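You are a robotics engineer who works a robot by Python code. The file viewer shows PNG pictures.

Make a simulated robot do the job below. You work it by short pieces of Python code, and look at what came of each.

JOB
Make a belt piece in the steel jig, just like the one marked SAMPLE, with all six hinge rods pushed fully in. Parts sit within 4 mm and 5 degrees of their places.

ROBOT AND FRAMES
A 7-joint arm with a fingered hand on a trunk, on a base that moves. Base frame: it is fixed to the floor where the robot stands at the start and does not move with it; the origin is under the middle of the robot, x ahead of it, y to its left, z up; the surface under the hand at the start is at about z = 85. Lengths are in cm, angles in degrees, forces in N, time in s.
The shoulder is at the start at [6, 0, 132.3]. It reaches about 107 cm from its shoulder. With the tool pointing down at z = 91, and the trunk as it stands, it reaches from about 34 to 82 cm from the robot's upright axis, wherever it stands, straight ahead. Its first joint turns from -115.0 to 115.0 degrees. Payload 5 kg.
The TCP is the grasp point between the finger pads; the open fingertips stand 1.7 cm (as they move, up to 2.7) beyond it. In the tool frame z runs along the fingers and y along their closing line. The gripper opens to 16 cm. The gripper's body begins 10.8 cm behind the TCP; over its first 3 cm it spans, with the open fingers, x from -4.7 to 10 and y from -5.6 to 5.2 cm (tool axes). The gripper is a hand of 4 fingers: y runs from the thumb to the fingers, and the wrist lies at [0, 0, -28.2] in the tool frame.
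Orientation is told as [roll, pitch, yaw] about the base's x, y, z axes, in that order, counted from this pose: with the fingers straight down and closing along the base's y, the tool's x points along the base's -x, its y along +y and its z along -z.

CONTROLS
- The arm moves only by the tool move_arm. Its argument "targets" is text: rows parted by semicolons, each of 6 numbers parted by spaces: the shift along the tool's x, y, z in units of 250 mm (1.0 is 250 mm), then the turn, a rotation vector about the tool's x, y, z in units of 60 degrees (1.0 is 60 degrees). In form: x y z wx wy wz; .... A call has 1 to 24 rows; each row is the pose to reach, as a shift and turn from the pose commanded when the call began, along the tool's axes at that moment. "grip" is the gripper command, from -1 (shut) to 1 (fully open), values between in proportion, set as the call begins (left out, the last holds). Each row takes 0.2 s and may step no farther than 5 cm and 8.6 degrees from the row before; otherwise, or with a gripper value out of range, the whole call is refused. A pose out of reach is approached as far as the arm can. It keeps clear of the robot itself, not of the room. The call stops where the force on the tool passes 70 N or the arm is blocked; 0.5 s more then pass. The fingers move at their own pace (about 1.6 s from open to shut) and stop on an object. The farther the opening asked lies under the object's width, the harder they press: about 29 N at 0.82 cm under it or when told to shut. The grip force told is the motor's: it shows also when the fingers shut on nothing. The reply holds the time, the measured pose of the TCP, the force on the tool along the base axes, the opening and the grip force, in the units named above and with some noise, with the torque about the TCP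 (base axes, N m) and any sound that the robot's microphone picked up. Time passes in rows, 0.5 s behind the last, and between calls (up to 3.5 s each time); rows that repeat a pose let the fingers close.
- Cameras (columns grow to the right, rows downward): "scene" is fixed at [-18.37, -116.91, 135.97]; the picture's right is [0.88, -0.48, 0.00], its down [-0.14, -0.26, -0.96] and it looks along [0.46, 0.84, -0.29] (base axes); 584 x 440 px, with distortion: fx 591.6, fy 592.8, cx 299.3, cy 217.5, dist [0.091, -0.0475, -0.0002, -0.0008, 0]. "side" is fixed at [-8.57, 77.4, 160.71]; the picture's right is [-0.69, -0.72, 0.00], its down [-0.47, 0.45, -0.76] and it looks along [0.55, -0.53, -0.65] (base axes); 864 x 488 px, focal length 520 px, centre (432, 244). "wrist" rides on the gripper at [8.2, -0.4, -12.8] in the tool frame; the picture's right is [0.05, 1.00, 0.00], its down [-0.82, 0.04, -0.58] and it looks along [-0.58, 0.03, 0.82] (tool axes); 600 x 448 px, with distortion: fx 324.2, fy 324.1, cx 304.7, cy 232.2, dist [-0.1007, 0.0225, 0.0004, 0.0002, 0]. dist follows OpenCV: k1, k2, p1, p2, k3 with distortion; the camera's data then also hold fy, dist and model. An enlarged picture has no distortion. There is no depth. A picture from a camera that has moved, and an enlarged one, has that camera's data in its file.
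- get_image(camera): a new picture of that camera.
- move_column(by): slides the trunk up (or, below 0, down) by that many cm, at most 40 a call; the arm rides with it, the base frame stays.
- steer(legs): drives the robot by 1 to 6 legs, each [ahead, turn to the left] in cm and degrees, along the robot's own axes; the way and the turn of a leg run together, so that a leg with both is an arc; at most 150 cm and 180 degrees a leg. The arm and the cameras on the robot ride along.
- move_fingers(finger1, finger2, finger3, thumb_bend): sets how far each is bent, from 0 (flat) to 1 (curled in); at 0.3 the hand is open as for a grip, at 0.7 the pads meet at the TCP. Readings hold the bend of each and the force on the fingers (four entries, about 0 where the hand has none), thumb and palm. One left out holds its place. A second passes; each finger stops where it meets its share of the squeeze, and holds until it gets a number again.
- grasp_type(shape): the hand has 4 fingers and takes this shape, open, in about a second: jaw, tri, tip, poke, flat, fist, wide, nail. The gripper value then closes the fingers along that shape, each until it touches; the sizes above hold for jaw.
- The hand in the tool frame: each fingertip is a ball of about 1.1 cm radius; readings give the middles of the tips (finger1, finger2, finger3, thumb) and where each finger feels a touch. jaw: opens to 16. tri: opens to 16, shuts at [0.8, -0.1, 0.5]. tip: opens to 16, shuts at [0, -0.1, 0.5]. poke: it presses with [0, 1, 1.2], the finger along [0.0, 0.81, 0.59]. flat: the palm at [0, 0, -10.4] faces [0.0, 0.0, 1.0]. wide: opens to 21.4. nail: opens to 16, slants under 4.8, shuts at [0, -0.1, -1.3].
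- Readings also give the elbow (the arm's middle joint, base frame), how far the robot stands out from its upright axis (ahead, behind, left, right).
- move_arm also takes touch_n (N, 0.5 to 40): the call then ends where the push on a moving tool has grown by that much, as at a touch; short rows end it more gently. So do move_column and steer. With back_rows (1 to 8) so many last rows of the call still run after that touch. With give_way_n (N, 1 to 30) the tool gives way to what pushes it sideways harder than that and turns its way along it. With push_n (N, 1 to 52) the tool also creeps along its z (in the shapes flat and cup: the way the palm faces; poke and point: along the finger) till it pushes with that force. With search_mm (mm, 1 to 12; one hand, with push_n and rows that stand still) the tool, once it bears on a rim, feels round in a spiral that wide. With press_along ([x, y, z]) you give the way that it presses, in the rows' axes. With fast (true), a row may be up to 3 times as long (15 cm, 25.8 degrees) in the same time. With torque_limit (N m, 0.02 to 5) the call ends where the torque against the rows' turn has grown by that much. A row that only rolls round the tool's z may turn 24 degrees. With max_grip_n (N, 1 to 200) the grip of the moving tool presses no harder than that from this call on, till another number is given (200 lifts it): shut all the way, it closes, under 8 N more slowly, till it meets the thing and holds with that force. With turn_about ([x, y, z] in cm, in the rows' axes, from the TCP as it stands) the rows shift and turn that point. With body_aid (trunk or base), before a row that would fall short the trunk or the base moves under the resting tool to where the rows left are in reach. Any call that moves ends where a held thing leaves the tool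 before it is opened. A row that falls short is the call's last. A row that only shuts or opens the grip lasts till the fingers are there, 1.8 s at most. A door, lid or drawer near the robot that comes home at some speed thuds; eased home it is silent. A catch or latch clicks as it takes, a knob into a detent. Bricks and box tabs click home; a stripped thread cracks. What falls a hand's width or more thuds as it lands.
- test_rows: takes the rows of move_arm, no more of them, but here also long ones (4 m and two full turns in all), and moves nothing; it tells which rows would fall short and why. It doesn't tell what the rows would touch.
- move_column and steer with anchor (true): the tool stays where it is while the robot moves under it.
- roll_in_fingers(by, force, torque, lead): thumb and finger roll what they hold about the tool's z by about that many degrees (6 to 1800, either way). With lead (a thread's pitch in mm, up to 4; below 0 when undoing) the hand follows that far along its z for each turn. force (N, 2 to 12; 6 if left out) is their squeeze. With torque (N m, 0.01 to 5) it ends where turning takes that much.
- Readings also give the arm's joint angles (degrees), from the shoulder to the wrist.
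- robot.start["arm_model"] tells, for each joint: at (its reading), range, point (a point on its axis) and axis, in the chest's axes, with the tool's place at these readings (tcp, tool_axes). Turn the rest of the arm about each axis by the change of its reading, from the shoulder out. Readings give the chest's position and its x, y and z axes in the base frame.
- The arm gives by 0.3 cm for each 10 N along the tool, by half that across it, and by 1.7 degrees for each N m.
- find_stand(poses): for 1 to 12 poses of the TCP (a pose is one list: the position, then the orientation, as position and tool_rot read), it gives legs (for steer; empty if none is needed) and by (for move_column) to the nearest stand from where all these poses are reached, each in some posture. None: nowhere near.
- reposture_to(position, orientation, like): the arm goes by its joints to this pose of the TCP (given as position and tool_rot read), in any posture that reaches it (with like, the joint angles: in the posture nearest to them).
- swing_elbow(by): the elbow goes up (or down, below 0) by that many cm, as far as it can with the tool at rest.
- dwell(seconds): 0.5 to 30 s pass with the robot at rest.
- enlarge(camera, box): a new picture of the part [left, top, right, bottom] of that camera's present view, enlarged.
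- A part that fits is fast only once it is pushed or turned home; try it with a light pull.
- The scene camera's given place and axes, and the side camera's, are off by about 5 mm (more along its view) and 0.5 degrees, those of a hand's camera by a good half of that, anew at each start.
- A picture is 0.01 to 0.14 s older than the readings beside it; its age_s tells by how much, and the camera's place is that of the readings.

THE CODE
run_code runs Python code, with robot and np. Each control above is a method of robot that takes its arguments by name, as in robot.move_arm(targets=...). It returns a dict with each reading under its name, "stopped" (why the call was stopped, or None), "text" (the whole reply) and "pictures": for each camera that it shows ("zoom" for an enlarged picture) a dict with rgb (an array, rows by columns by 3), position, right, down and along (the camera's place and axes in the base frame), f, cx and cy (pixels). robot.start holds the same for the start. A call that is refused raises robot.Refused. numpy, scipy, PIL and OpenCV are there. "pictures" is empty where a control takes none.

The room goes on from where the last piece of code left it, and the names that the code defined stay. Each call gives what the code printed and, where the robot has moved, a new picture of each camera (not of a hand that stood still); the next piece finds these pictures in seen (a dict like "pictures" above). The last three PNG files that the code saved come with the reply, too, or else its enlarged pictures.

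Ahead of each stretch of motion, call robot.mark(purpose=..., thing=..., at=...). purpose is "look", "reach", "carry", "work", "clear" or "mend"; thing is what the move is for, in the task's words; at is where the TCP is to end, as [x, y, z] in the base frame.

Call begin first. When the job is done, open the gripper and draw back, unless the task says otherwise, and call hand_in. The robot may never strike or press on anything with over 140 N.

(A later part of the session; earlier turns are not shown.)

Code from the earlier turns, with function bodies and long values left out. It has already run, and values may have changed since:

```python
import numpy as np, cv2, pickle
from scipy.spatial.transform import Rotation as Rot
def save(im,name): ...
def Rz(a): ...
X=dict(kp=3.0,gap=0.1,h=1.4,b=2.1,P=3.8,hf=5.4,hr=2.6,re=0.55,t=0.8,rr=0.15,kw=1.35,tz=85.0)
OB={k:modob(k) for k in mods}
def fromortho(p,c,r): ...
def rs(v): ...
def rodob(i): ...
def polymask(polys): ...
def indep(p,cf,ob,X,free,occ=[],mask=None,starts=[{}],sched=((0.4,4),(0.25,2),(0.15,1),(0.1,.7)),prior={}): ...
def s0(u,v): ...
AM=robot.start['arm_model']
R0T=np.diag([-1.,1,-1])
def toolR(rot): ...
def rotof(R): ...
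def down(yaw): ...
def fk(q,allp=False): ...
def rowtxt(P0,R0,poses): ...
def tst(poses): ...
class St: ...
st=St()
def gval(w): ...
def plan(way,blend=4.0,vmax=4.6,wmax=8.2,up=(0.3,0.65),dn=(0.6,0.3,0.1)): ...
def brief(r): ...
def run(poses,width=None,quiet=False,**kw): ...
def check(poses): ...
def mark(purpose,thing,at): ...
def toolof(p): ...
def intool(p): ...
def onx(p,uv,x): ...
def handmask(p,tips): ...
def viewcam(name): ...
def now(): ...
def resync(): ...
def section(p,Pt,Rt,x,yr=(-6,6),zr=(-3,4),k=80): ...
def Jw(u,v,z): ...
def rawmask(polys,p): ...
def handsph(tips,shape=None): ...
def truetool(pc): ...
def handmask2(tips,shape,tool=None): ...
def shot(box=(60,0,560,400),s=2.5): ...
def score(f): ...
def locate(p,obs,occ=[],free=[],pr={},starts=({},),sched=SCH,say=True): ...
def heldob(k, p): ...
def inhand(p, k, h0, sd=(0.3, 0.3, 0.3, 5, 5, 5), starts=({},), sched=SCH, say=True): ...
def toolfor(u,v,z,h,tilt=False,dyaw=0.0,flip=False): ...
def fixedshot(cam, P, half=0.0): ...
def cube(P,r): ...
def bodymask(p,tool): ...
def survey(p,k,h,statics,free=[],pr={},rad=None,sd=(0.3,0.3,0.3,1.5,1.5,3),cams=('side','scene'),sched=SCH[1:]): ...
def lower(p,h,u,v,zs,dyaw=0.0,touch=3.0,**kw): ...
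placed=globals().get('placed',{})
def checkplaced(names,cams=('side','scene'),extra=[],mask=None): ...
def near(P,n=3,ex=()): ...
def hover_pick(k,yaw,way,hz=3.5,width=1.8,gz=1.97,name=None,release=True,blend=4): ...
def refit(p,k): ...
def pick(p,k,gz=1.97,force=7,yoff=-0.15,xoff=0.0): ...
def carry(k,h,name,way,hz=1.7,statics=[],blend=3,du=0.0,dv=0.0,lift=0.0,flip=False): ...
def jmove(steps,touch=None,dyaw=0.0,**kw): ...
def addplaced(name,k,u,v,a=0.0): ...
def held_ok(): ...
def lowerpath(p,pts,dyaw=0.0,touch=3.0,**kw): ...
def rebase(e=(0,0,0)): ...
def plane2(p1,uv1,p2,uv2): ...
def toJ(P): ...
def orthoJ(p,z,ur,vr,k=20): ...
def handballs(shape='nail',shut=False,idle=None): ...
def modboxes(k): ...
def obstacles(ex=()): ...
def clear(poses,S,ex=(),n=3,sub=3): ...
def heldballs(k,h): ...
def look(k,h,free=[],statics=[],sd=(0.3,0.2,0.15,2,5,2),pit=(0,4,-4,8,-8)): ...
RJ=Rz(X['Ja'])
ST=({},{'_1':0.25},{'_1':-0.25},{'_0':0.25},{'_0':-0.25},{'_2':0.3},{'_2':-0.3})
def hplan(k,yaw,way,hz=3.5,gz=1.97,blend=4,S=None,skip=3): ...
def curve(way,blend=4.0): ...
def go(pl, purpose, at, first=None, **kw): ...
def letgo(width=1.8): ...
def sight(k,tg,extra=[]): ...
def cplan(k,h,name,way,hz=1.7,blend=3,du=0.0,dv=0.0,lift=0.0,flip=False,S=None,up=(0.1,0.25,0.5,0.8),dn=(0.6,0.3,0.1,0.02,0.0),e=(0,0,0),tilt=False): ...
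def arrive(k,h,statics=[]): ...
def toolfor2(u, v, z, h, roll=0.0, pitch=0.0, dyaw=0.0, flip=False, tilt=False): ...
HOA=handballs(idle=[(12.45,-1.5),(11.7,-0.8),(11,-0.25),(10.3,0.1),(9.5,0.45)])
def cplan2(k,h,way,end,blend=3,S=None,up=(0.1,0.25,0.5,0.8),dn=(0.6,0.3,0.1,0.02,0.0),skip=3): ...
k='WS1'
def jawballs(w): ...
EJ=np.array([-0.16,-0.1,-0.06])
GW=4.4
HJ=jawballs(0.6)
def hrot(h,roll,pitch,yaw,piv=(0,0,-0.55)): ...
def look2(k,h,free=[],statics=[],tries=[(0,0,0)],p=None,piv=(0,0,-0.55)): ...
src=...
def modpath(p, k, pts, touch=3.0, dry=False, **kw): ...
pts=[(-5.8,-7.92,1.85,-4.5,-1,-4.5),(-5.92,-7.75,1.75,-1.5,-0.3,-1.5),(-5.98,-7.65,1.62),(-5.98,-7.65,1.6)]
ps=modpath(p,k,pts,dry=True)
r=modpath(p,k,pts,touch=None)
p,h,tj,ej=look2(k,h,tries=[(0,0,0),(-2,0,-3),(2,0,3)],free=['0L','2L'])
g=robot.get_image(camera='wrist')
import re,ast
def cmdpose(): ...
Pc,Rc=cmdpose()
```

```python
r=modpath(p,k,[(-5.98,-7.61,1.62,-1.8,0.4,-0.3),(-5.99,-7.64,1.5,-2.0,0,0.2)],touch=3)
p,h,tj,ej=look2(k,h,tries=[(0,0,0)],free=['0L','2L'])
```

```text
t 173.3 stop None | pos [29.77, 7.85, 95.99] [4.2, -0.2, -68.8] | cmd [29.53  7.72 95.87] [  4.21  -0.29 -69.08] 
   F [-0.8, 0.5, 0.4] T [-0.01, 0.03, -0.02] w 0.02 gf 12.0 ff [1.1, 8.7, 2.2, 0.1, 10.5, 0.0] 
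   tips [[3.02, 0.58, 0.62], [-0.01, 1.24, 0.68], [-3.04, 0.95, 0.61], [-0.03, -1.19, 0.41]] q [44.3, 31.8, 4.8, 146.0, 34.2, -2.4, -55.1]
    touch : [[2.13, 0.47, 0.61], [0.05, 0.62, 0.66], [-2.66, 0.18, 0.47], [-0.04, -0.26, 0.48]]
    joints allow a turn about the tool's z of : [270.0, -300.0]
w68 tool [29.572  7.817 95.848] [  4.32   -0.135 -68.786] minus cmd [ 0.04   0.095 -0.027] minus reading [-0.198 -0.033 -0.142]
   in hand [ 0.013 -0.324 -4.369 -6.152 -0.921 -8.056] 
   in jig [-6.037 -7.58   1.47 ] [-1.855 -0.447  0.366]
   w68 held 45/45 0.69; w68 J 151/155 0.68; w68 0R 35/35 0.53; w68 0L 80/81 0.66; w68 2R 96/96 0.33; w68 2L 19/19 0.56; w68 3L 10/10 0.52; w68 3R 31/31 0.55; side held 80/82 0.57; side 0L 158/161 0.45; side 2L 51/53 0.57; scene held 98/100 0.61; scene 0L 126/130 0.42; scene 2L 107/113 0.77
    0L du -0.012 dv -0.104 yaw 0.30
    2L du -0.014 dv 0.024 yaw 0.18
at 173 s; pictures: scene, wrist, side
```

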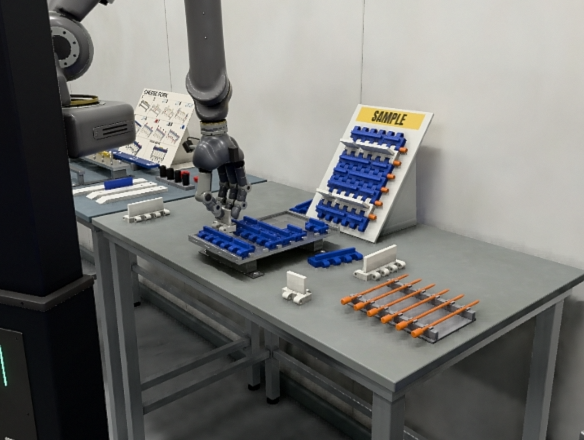

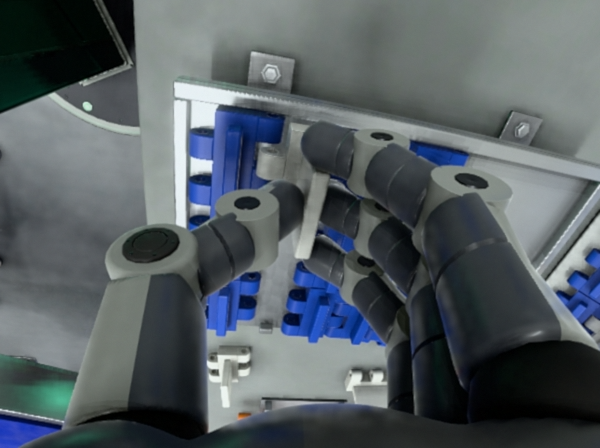

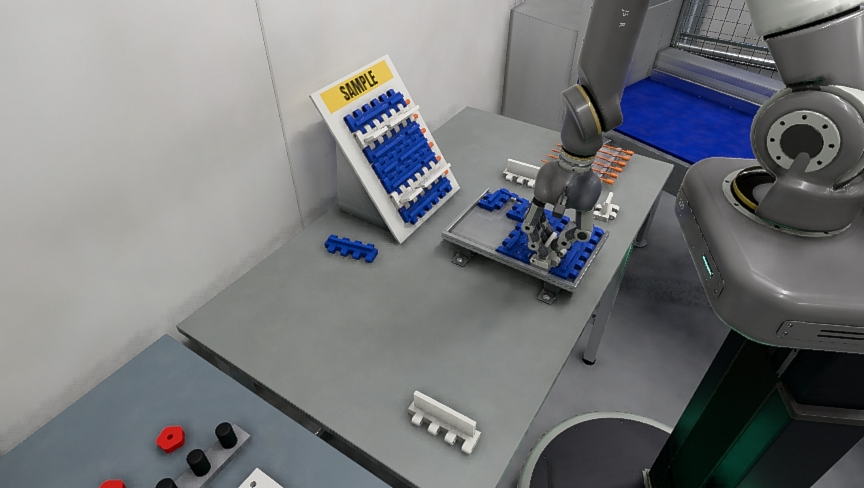

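```python
r=modpath(p,k,[(-5.99,-7.61,1.25,-1.9,-0.3,0.3),(-5.95,-7.63,1.0,-1.8,-0.2,0.3),(-5.95,-7.63,0.65,-1.5,-0.1,0.3),(-5.98,-7.63,0.3,-1.2,0,0.3),(-5.99,-7.63,0.1,-1.0,0,0.3)],touch=3)
p,h,tj,ej=look2(k,h,tries=[(0,0,0),(0,4,0),(4,0,0)],free=['0L','2L'])
```

```text
t 174.7 stop None | pos [29.69, 7.74, 94.7] [5.2, 0.0, -68.9] | cmd [29.48  7.71 94.48] [  5.23   0.19 -68.85] 
   F [0.1, 0.4, -0.6] T [0.0, 0.03, -0.01] w 0.02 gf 12.1 ff [1.1, 8.7, 2.1, 0.0, 10.7, 0.0] 
   tips [[3.02, 0.58, 0.62], [-0.01, 1.24, 0.68], [-2.99, 0.91, 0.6], [-0.03, -1.19, 0.41]] q [49.6, 34.8, 9.3, 145.9, 33.4, -7.0, -53.7]
    touch : [[2.13, 0.48, 0.64], [0.04, 0.52, 0.49], [-2.54, 0.21, 0.44], [-0.11, -0.27, 0.53]]
    joints allow a turn about the tool's z of : [270.0, -300.0]
w69 tool [29.532  7.72  94.58 ] [  5.214   0.094 -68.926] minus cmd [0.054 0.007 0.102] minus reading [-0.158 -0.02  -0.12 ]
   in hand [ 0.025 -0.337 -4.382 -6.384 -1.506 -8.049] 
   in jig [-5.964 -7.586  0.188] [-1.234 -0.677  0.176]
   w69 held 42/42 0.54; w69 J 140/146 0.66; w69 0R 47/47 0.52; w69 0L 83/83 0.80; w69 2R 96/96 0.38; w69 2L 28/28 0.59; w69 3L 6/6 0.94; w69 3R 34/34 0.55; w69 4R 2/3 0.73; side held 61/62 0.75; side 0L 134/136 0.45; side 2L 49/52 0.58; scene held 61/63 0.65; scene 0L 123/126 0.38; scene 2L 99/103 0.90
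    0L du 0.006 dv -0.107 yaw 0.15
    2L du -0.004 dv 0.026 yaw 0.14
at 175 s; pictures: scene, wrist, side
```

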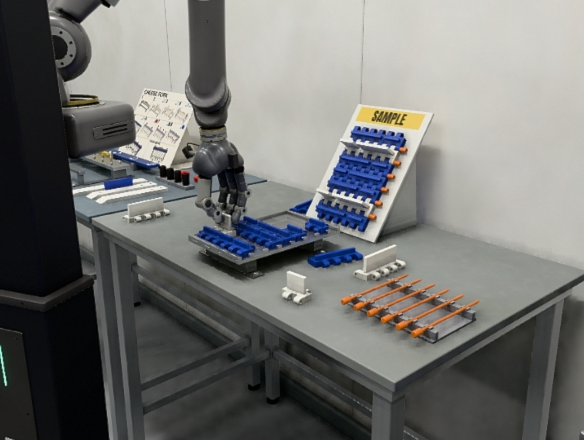

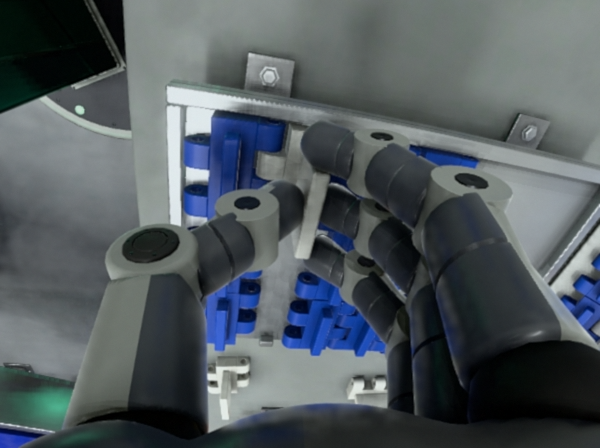

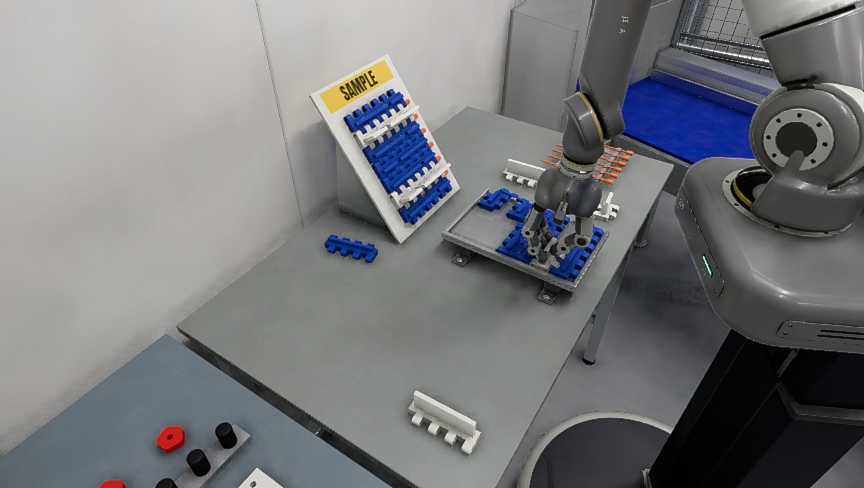

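```python
r=modpath(p,k,[(-6.02,-7.62,0.11,-1.0,-0.3,0.2),(-6.06,-7.64,0.05,-0.8,0,0.2)],touch=3)
p,h,tj,ej=look2(k,h,tries=[(0,0,0)],free=['0L','2L'])
clear([p['tool'],(p['tool'][0]+[0,0,3],p['tool'][1])],jawballs(2.2),(k,));
```

```text
t 176.0 stop stopped in row 2: the force on the tool changed by as much as was asked; the commanded pose now lies on the row's line, as far along as the tool got | pos [29.76, 7.72, 94.49] [5.5, 0.4, -68.9] | cmd [29.76  7.72 94.49] [  5.5   0.4 -68.9] 
   F [-0.1, -0.3, 1.0] T [-0.03, -0.03, 0.02] w 0.02 gf 12.2 ff [1.0, 8.8, 2.2, 0.0, 10.8, 0.0] 
   tips [[3.02, 0.58, 0.62], [-0.01, 1.24, 0.68], [-2.99, 0.91, 0.6], [-0.03, -1.19, 0.41]] q [51.4, 35.1, 10.7, 146.2, 32.8, -7.8, -53.4]
    touch : [[2.03, 0.46, 0.62], [0.08, 0.56, 0.64], [-2.6, 0.29, 0.49], [-0.08, -0.28, 0.5]]
    joints allow a turn about the tool's z of : [270.0, -300.0]
    stopped in row 2 : the force on the tool changed by as much as was asked; the commanded pose now lies on the row's line, as far along as the tool got
w70 tool [29.492  7.806 94.457] [  5.663   0.461 -68.863] minus cmd [-0.268  0.086 -0.033] minus reading [-0.268  0.086 -0.033]
   in hand [ 0.025 -0.272 -4.369 -5.433 -1.499 -8.166] 
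   in jig [-6.1   -7.514  0.086] [ 0.106 -0.233  0.118]
   w70 held 35/35 0.71; w70 J 140/145 0.69; w70 0R 49/49 0.51; w70 0L 80/80 0.81; w70 2R 96/96 0.42; w70 2L 27/27 0.50; w70 3R 35/35 0.57; w70 4R 2/3 0.99; side held 54/56 0.75; side 0L 134/137 0.49; side 2L 48/48 0.61; scene held 55/58 0.60; scene 0L 127/128 0.44; scene 2L 100/104 0.93
    0L du 0.007 dv -0.108 yaw 0.13
    2L du -0.007 dv 0.066 yaw -0.15
   clearance: 0L 0.25 (row 0.0, at [ 0.  -2.4  0.7]); 2L 0.43 (row 0.0, at [-3.   2.2  0.9]); rail 1.87 (row 0.0, at [3.  2.2 0.9])
at 176 s; pictures: scene, wrist, side
```

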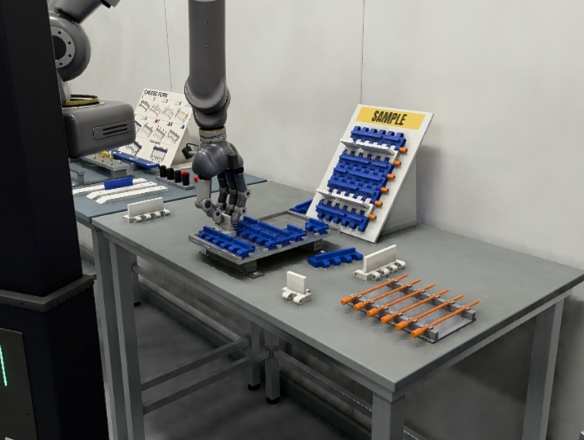

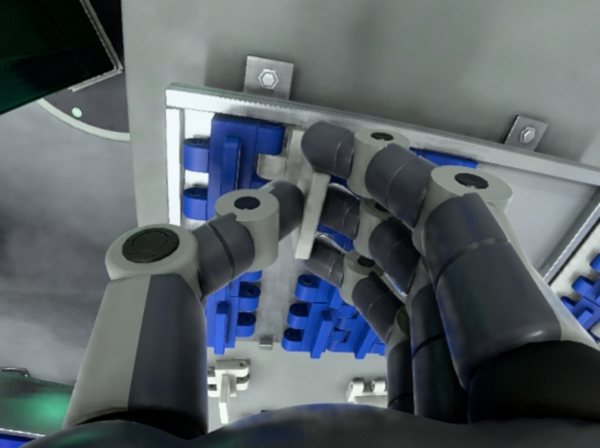

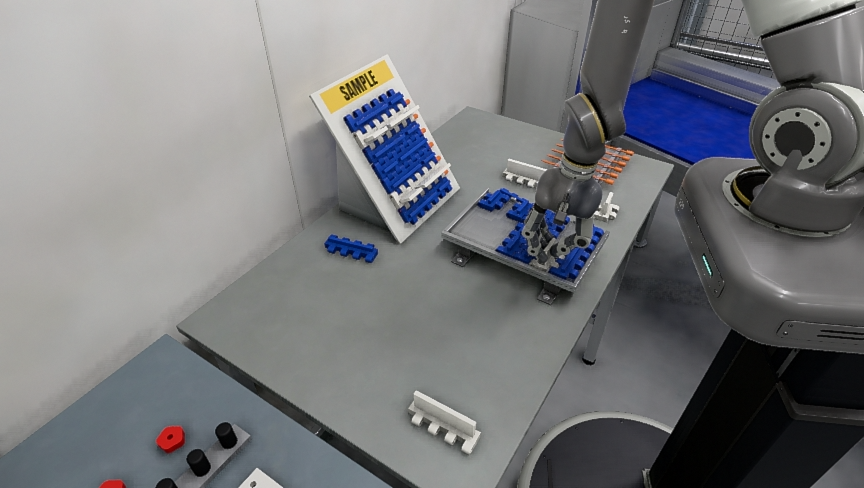

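```python
mark('work',st.thing,st.P)
r=modpath(p,k,[(-6.08,-7.58,0.1,-0.2,-0.23,0.1),(-6.07,-7.65,0.1,-0.5,-0.23,0.1)],touch=3)
p,h,tj,ej=look2(k,h,tries=[(0,0,0)],free=['0L','2L'])
```

```text
t 176.8 stop None | pos [29.53, 7.91, 94.59] [4.9, 0.4, -69.0] | cmd [29.41  7.76 94.47] [  5.06   0.55 -68.89] 
   F [0.7, -0.1, 0.6] T [-0.01, -0.04, 0.01] w 0.03 gf 12.2 ff [1.0, 8.9, 2.0, 0.0, 10.8, 0.1] 
   tips [[3.02, 0.58, 0.62], [-0.01, 1.24, 0.68], [-2.99, 0.91, 0.6], [0.05, -1.38, 0.36]] q [50.2, 34.9, 9.5, 146.1, 33.0, -6.7, -53.8]
    touch : [[2.01, 0.44, 0.64], [0.14, 0.6, 0.62], [-2.61, 0.19, 0.52], [-0.02, -0.37, 0.45]]
    joints allow a turn about the tool's z of : [270.0, -300.0]
w71 tool [29.279  7.748 94.454] [  4.898   0.463 -68.955] minus cmd [-0.131 -0.009 -0.018] minus reading [-0.251 -0.162 -0.136]
   in hand [ 0.014 -0.227 -4.36  -4.76  -1.327 -8.023] 
   in jig [-6.098 -7.75   0.094] [ 0.025 -0.181  0.194]
   w71 held 36/36 0.66; w71 J 136/140 0.63; w71 0R 56/58 0.57; w71 0L 83/83 0.72; w71 2R 93/94 0.41; w71 2L 29/29 0.51; w71 3L 4/4 0.50; w71 3R 33/33 0.53; w71 4R 2/3 0.73; side held 51/52 0.73; side 0L 132/132 0.46; side 2L 52/53 0.57; scene held 54/58 0.51; scene 0L 123/128 0.40; scene 2L 102/104 0.87
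    0L du 0.007 dv -0.107 yaw 0.09
    2L du 0.001 dv 0.073 yaw -0.23
at 177 s; pictures: scene, wrist, side
```

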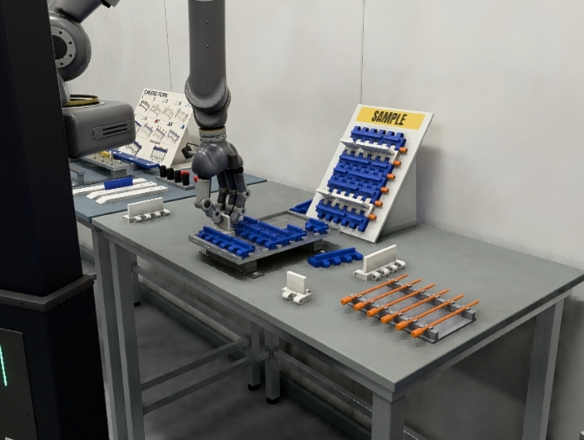

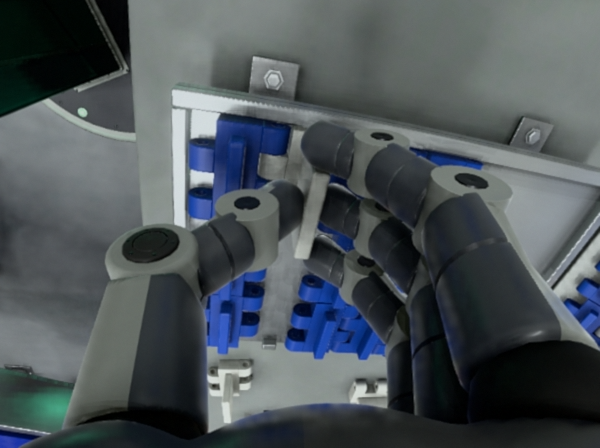

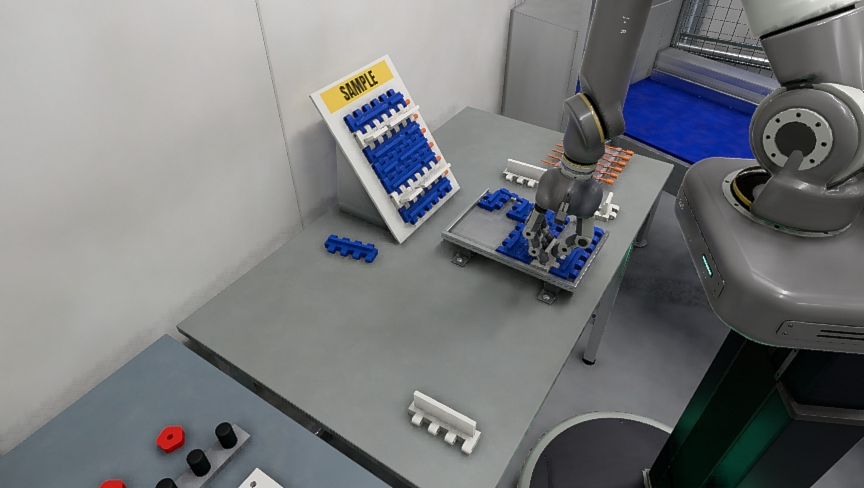

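```python
addplaced('1L','WS1',tj[0],tj[1],ej[2]); rebase(EJ)
k='BL5b'; a=X[k+'a']; es=Rz(a)@[1,0,0]; en=Rz(a)@[0,1,0]; c=np.array([X[k+'x'],X[k+'y'],X['tz']])
Pd=c+1.2*es-0.55*en+[0,0,4.1]; Rd=down(a)
clear([(Pd+[0,0,6],Rd),(Pd,Rd),(Pd-3.6*en,Rd)],jawballs(0.4),(k,),n=5,sub=10)
way=[(st.P+[0,0,5],down(-69)),(Jw(6,0,11),down(-30)),(Pd-0.5*en+[0,0,9],down(a-3)),(Pd+[0,0,2.0],Rd)]
pl=plan(way,blend=[2.5,8,4],up=(0.2,0.5,0.8),dn=(0.6,0.3,0.1,0.02,0.0))
clear(pl[2:],jawballs(1.8),(),n=5); check(pl)
```

```text
clearance: lug 0.16 (row 1.0, at [ 3.   3.8 -1.9]); plate 0.32 (row 1.0, at [ 3.6  3.4 -1.2]); 6R 0.80 (row 1.0, at [ 3.   4.6 -3.4]); rail 1.15 (row 1.0, at [-3.   4.2 -2.7]); WL2 1.95 (row 2.0, at [ 0. -4. -3.])
   clearance: lug 0.65 (row 12.0, at [ 3.   3.7 -0.8]); plate 1.10 (row 12.0, at [ 3.   3.3 -0.4]); 6R 1.14 (row 12.0, at [ 3.   4.1 -1.2]); rail 1.53 (row 12.0, at [-3.   4.1 -1.2]); 4R 1.87 (row 12.0, at [ 3.6  4.1 -1.2])
16 rows: every row is in reach
at 177 s; pictures: scene, wrist, side
```

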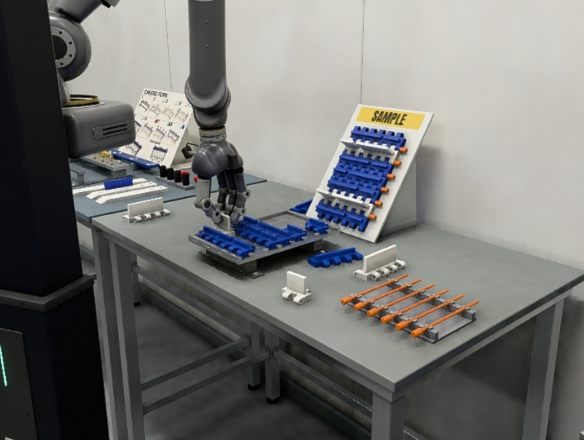

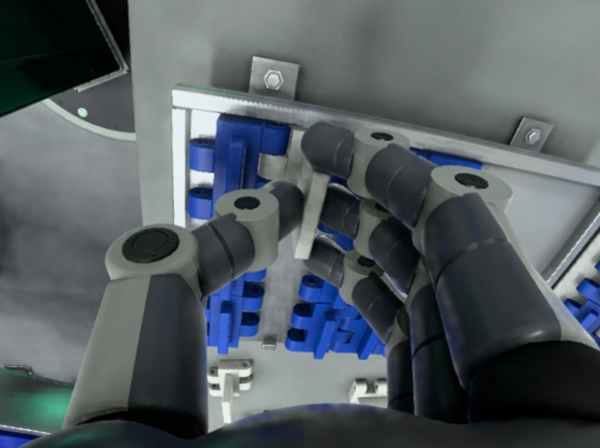

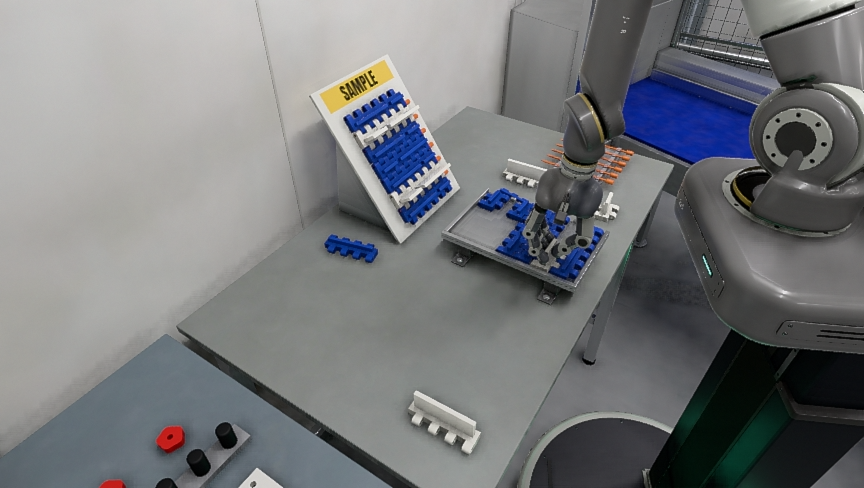

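```python
def dragpose(w,roll,n=0.55,s=1.5,dz=0.0):
    R=Rz(a)@Rot.from_euler('x',roll,degrees=True).as_matrix()@R0T; tip=np.array([0,1.1+w/2,0.62])
    zc=2.33+np.sqrt(1.22**2-(n-0.28)**2)
    return c+s*es+n*en+[0,0,zc+dz]-R@tip,R
for w,roll in ((0.6,6),(1.2,8),(1.8,8),(1.8,5)):
    Pd,Rd=dragpose(w,roll); print(w,roll); S=jawballs(w)
    clear([(Pd+[0,0,6],Rd),(Pd,Rd),(Pd-3.5*en,Rd)],S,(k,),n=4,sub=10)
    clear([(Pd,Rd),(Pd,Rd)],S[S[:,1]<0],(),n=2)
```

```text
0.6 6
   clearance: lug 0.76 (row 1.0, at [ 3.   3.9 -1.9]); plate 0.82 (row 1.0, at [ 3.6  3.5 -1.2]); WL2 1.07 (row 2.0, at [ 0.  -4.1 -3. ]); 6R 1.46 (row 1.0, at [ 3.   4.2 -2.7])
   clearance: BL5b 0.73 (row 0.0, at [ 0.  -1.6  0.5]); table 2.05 (row 0.0, at [ 0.  -1.6  0.5])
1.2 8
   clearance: WL2 0.44 (row 2.0, at [ 0.  -4.4 -3. ]); lug 0.91 (row 1.0, at [ 3.   4.1 -1.9]); plate 0.91 (row 1.0, at [ 3.6  3.8 -1.2]); 6R 1.67 (row 1.0, at [ 3.   4.5 -2.7])
   clearance: BL5b 0.55 (row 0.0, at [ 0.  -1.9  0.6]); table 1.79 (row 0.0, at [ 0.  -1.9  0.6])
1.8 8
   clearance: WL2 0.07 (row 2.0, at [ 0.  -4.1 -2.4]); plate 0.91 (row 1.0, at [ 3.6  4.1 -1.2]); lug 0.94 (row 1.0, at [ 3.   4.4 -1.9]); table 1.63 (row 1.0, at [ 0.  -2.2  0.6])
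   clearance: BL5b 0.66 (row 0.0, at [ 0.  -2.2  0.6]); table 1.63 (row 0.0, at [ 0.  -2.2  0.6])
1.8 5
   clearance: WL2 0.35 (row 2.0, at [ 0.  -4.1 -2.4]); lug 0.77 (row 1.0, at [ 3.   4.4 -1.9]); plate 0.78 (row 1.0, at [ 3.6  4.1 -1.2]); 6R 1.53 (row 1.0, at [ 3.   4.7 -2.7])
   clearance: BL5b 0.85 (row 0.0, at [ 0.  -2.2  0.6]); table 1.85 (row 0.0, at [ 0.  -2.2  0.6])
at 177 s; pictures: none, as the robot has not moved
```

```python
Pd,Rd=dragpose(0.6,6); P0,R0=st.P.copy(),st.R.copy()
mark('clear',st.thing,P0+[0,0,4]); Rup=Rz(0)@down(-69)
r=run([(P0,R0),(P0+[0,0,0.6],R0),(P0+[0,0,2],R0),(P0+RJ@[0,0.1,3.8],toolR([3,0.3,-69]))],width=1.8,quiet=True); print(r['stopped'])
st.thing='long blue module'
pl=plan([(Jw(2,-3,11),down(-45)),(Pd-0.5*en+[0,0,9.5],Rz(-3)@Rd),(Pd+[0,0,1.8],Rd)],blend=[6,4],up=(0.4,0.8),dn=(0.6,0.3,0.1,0.02,0.0))
c1=clear(pl[:8],jawballs(1.8),(),n=3); c2=clear(pl,jawballs(0.6),(),n=3)
if min(c1,c2)>0.5 and check(pl):
    r=go(pl,'reach',Pd,width=0.6); p=shot((0,0,600,400)); locate(p,[OB[k],OB['WL2'],OB['J']]+[OB[n] for n in placed],starts=ST); save(p['fit'].show(p),'z1.png')
    checkplaced(['0L','1L','2L']);
```

```text
None
   clearance: 1L 1.83 (row 0.0, at [ 0.  -2.2  0.6]); 2L 4.33 (row 0.0, at [-3.   2.   0.8]); 0L 4.45 (row 0.0, at [ 0.  -2.2  0.6])
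   clearance: lug 1.44 (row 13.0, at [ 3.6  3.5 -1.2]); BL5b 1.72 (row 13.0, at [3.  1.4 0.7]); 1L 1.85 (row 0.0, at [ 0.  -1.6  0.5])
15 rows: every row is in reach
t 182.2 stop None | pos [51.69, -9.69, 90.82] [5.9, 0.0, 0.4] | cmd [51.47 -9.66 90.85] [6.   0.   0.65] 
   F [-0.6, 0.1, 0.2] T [0.01, 0.01, 0.02] w 0.61 gf 0.1 ff [0.0, 0.1, 0.1, 0.0, 0.1, 0.0] 
   tips [[3.01, 1.29, 0.56], [0.04, 1.39, 0.73], [-2.95, 1.38, 0.74], [0.0, -1.39, 0.41]] q [64.3, 55.4, 5.6, 95.4, -7.8, 36.6, -122.9]
    joints allow a turn about the tool's z of : [360.0, -80.0]
w72 tool [51.641 -9.731 90.701] [5.996 0.166 0.599] | minus cmd [ 0.171 -0.073 -0.145] [-0.004  0.166 -0.049] | minus reading [-0.049 -0.041 -0.119]
   BL5b 115/115 0.41; WL2 84/86 0.34; J 40/42 1.01; 3R 3/3 0.26; 4R 76/76 0.98; 6R 39/39 0.47
  placed 0L du 0.021 dv -0.111 yaw 0.13 ['210/211 0.43', '126/128 0.44']
  placed 1L du 0.001 dv -0.112 yaw -0.69 ['98/103 0.48', '64/74 0.68']
  placed 2L du 0.002 dv 0.069 yaw -0.24 ['177/178 0.41', '119/120 0.55']
at 182 s; pictures: scene, wrist, side, z1.png, z2.png
```

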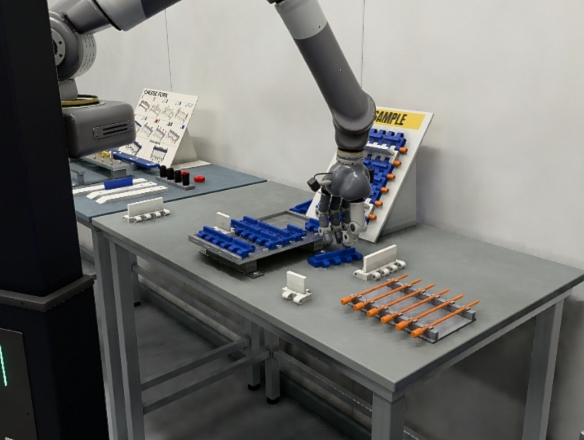

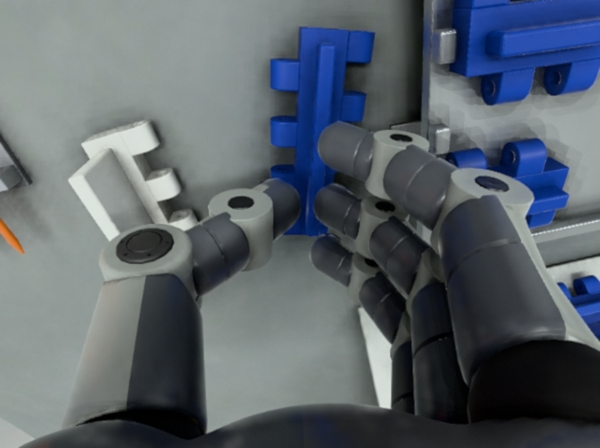

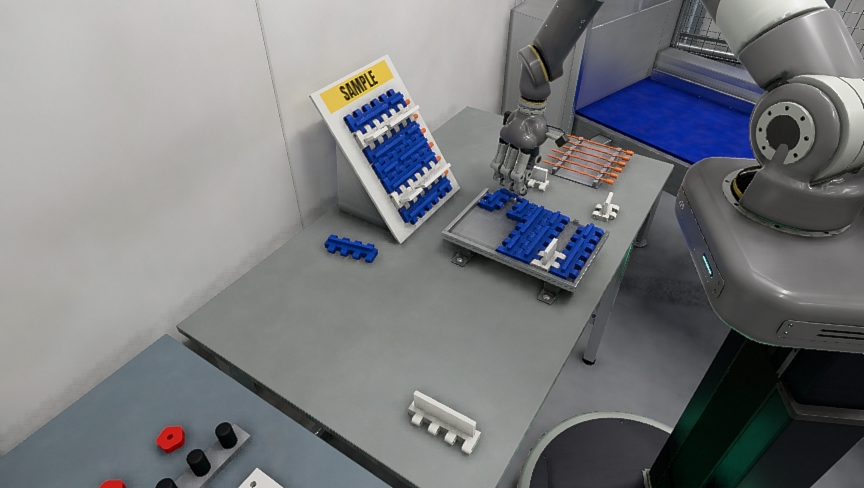

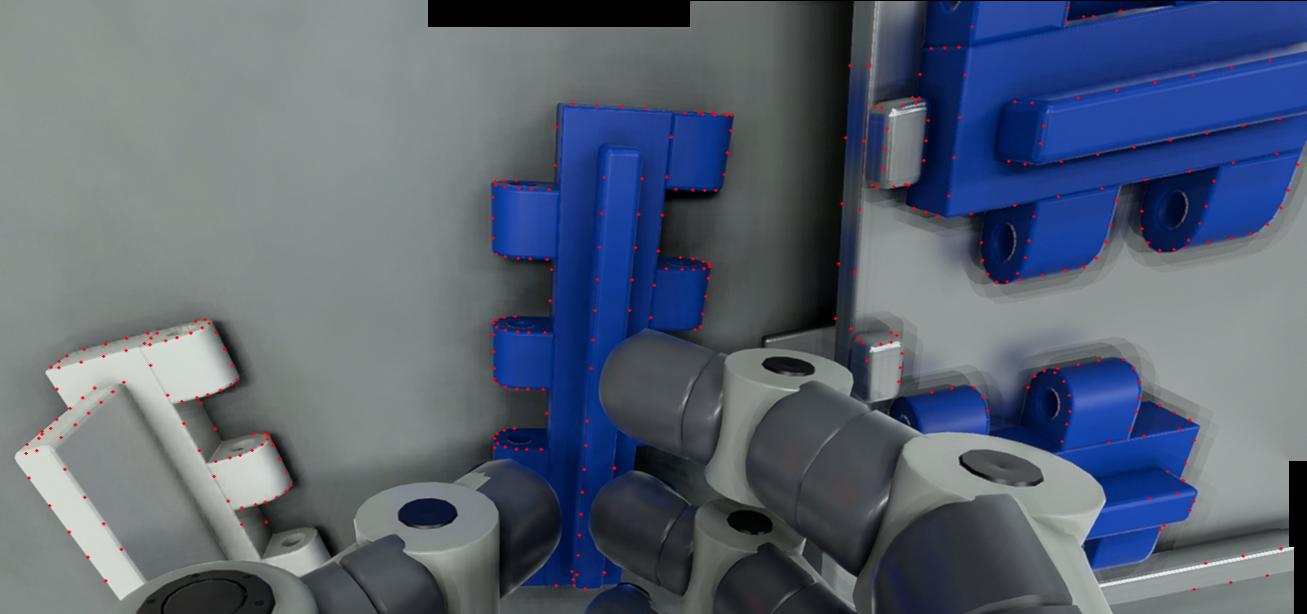

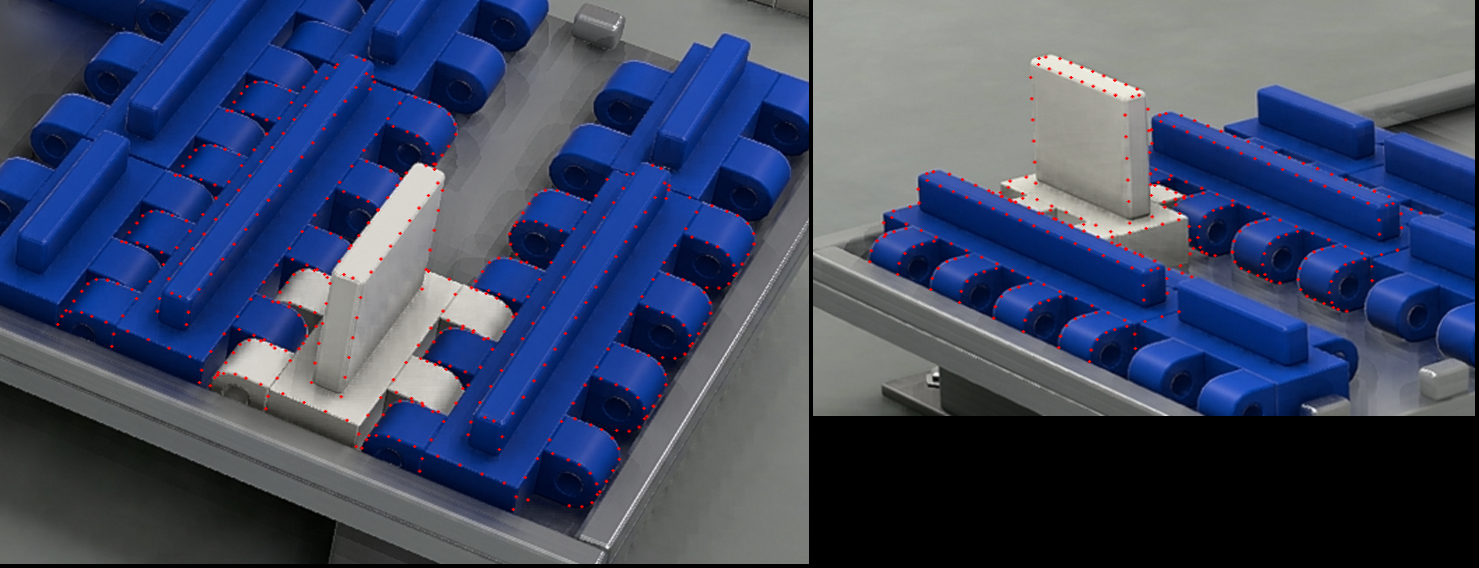

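```python
st.P,st.R=p['tool']
r=run([(Pd+[0,0,0.9],Rd),(Pd+[0,0,0.35],Rd),(Pd+[0,0,0.1],Rd),(Pd-[0,0,0.1],Rd),(Pd-[0,0,0.25],Rd)],touch_n=2.5)
```

```text
t 184.1 stop stopped in row 5: the force on the tool changed by as much as was asked; the commanded pose now lies on the row's line, as far along as the tool got | pos [51.54, -9.63, 88.99] [5.9, 0.0, 0.4] | cmd [51.54 -9.63 88.99] [5.9 0.  0.4] 
   F [-0.1, -0.2, -0.1] T [0.05, -0.01, -0.01] w 0.64 gf 0.2 ff [0.1, 0.1, 0.9, 0.0, 0.0, 0.1] 
   tips [[3.01, 1.29, 0.56], [-0.02, 1.25, 0.64], [-2.95, 1.38, 0.74], [0.0, -1.39, 0.41]] q [64.4, 57.4, 5.7, 94.9, -7.5, 34.9, -122.5]
    touch : [None, None, [-3.0, 1.07, 1.72], None]
    joints allow a turn about the tool's z of : [360.0, -80.0]
    stopped in row 5 : the force on the tool changed by as much as was asked; the commanded pose now lies on the row's line, as far along as the tool got
at 184 s; pictures: scene, wrist, side
```

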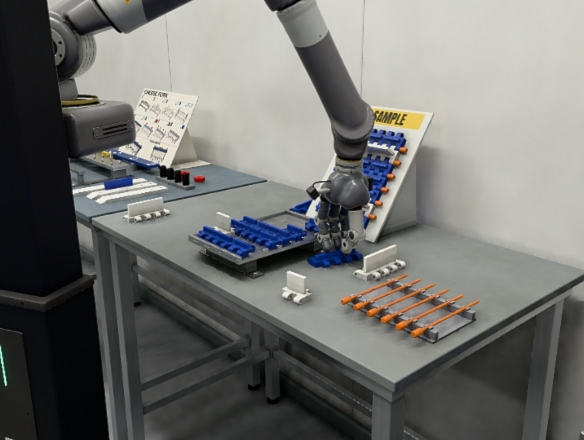

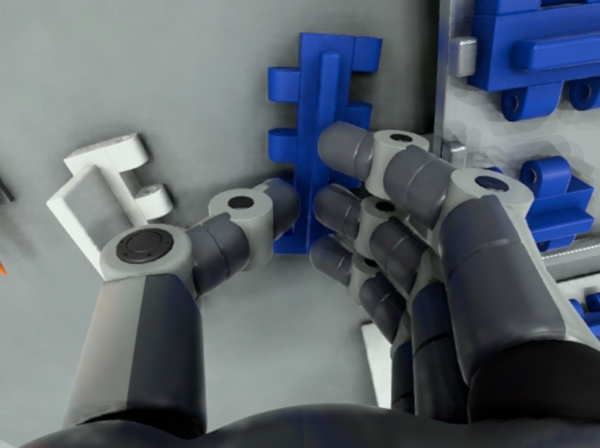

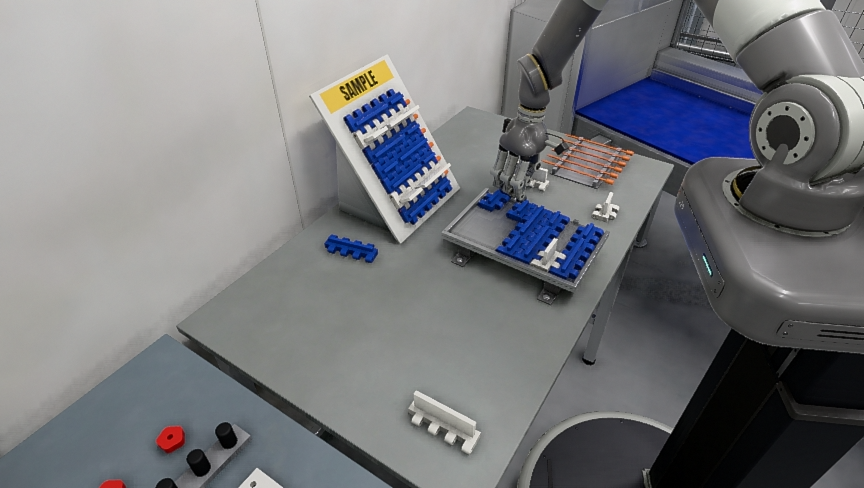

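```python
piv=st.P+st.R@[-3,1.3,0.74]
Rl=st.R@Rot.from_euler('y',-1.8,degrees=True).as_matrix(); Pl=piv-Rl@[-3,1.3,0.74]
print('finger1 drop',(Pl+Rl@[3,1.3,0.56]-(st.P+st.R@[3,1.3,0.56]))[2])
mark('work',st.thing,Pl-3.5*en)
r=run([(Pl-[0,0,0.05],Rl),(Pl-[0,0,0.08],Rl)]+[(Pl-[0,0,0.08]-d*en,Rl) for d in (0.2,0.7,1.4,2.1,2.8,3.3,3.5)],push_n=3.5)
p=shot((0,0,600,400)); X[k+'x']-=3.4*en[0]; X[k+'y']-=3.4*en[1]
locate(p,[OB[k],OB['WL2'],OB['J']]+[OB[n] for n in placed],free=[k+s for s in 'xya'],starts=({},{k+'y':0.4},{k+'y':-0.4},{k+'a':4},{k+'a':-4},{k+'y':0.9})); save(p['fit'].show(p),'z1.png')
print([X[k+s] for s in 'xya'],toJ(np.array([X[k+'x'],X[k+'y'],X['tz']])))
```

```text
finger1 drop -0.18755457189979552
t 186.2 stop None | pos [51.55, -13.04, 89.13] [6.4, -2.0, 0.2] | cmd [ 51.56 -13.12  88.82] [ 5.9  -1.79  0.21] 
   F [1.0, 1.7, 6.5] T [0.08, 0.19, -0.08] w 0.58 gf 0.0 ff [7.2, 0.3, 0.1, 0.1, 0.0, 0.0] 
   tips [[2.98, 1.42, 0.71], [0.03, 1.51, 0.64], [-2.95, 1.38, 0.74], [0.0, -1.39, 0.41]] q [69.0, 57.9, 7.1, 93.7, -7.8, 34.4, -125.8]
    touch : [[3.09, 1.19, 1.74], None, None, None]
    joints allow a turn about the tool's z of : [360.0, -80.0]
w73 tool [ 51.57  -12.983  89.056] [ 6.372 -1.885  0.412] | minus cmd [0.012 0.137 0.24 ] [ 0.469 -0.095  0.197] | minus reading [ 0.02   0.057 -0.074]
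   BL5b 107/107 0.46; WL2 94/101 0.45; J 42/45 0.83; 4R 26/26 1.22; 6R 44/44 0.91
[np.float64(50.0692528179222), np.float64(-12.05822779029449), np.float64(-0.43599853670227323)] [17.849  8.017 -4.942]
at 186 s; pictures: scene, wrist, side, z1.png
```

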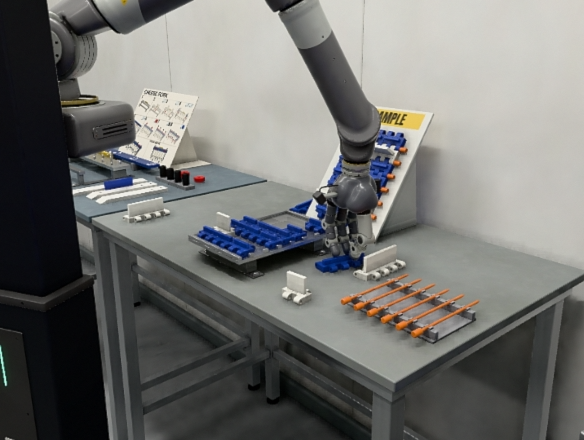

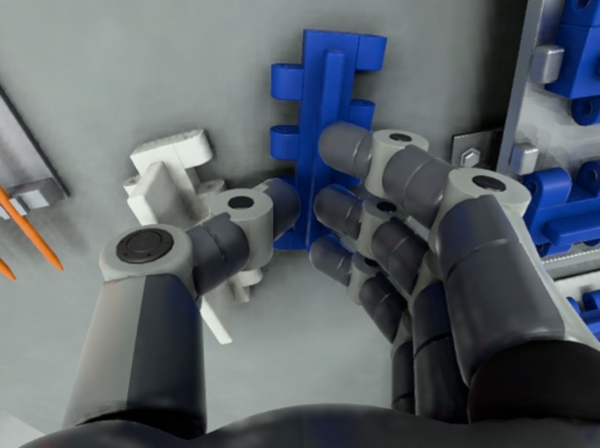

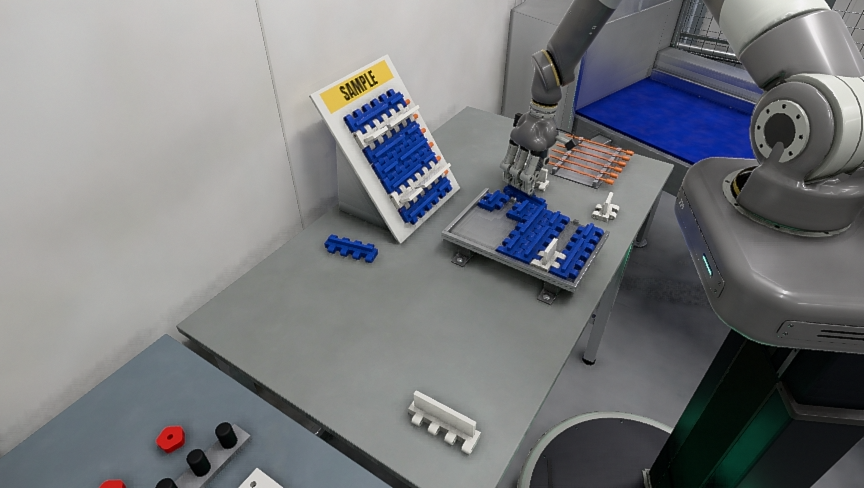

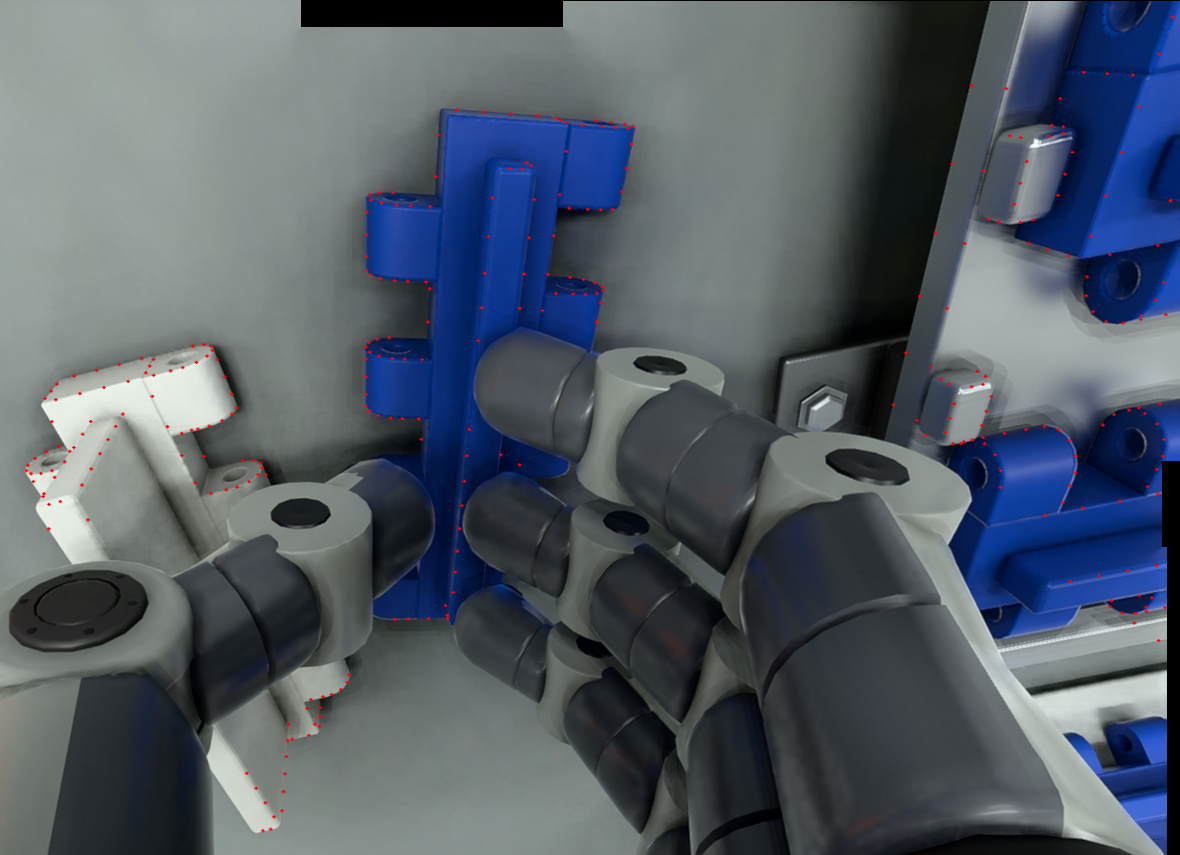

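```python
tg=np.array([X[k+'x'],X[k+'y'],X['tz']+1.97]); Rg=down(X[k+'a']-180)
clear([(tg+[0,0,8],Rg),(tg,Rg)],HOA,(k,'WL2'),n=4,sub=16)
Pc,Rc=cmdpose(); st.P,st.R=Pc+[0.0,0.0,-0.08],Rc; print(Pc,rotof(Rc))
k='WL2'; st.thing='long white module'
way=[(st.P+[0,0,4.6],toolR([3,-1,3]))]
pl,tg=hplan(k,X[k+'a'],way,hz=3.3,gz=GW,blend=[2.0],S=jawballs(2.8),skip=2)
clear(pl[:3],jawballs(2.8),('BL5b',));
```

```text
clearance: table 0.42 (row 1.0, at [3.  9.5 0.4]); lug 0.67 (row 1.0, at [-0.7 -6.9 -5.5]); rack 0.76 (row 1.0, at [ 3.  12.4 -1.5]); 6R 0.88 (row 1.0, at [-0.7 -6.9 -5.5])
[ 51.502 -13.217  88.97 ] [ 6.058 -2.11   0.496]
   clearance: WL2 0.92 (row 0.7, at [ 0.  -2.7  0.8]); BL5b 3.72 (row 0.3, at [-3.   2.5  1. ]); rack 4.86 (row 4.0, at [ 0.  -2.7  0.8]); table 5.65 (row 4.0, at [3.  2.5 1. ])
   clearance: BL5b 1.64 (row 1.0, at [-3.   2.5  1. ]); table 2.35 (row 1.0, at [3.  2.5 1. ]); rack 2.98 (row 1.0, at [ 0.  -3.3 -0.2]); rail 9.01 (row 1.0, at [-3.6  5.8 -4.9])
8
every row is in reach
fingertips at the last pose, as now bent (base frame): [[51.9, -18.3, 92.1], [54.8, -17.4, 92.2], [57.7, -16.6, 92.1], [55.6, -20.2, 92.4]]
   clearance: WL2 0.77 (row 0.0, at [-0.6 -4.2 -1.7]); table 2.42 (row 0.0, at [ 0.  -2.7  0.8]); plate 3.32 (row 0.0, at [ 3.6  4.6 -1.2])
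at 186 s; pictures: scene, wrist, side
```

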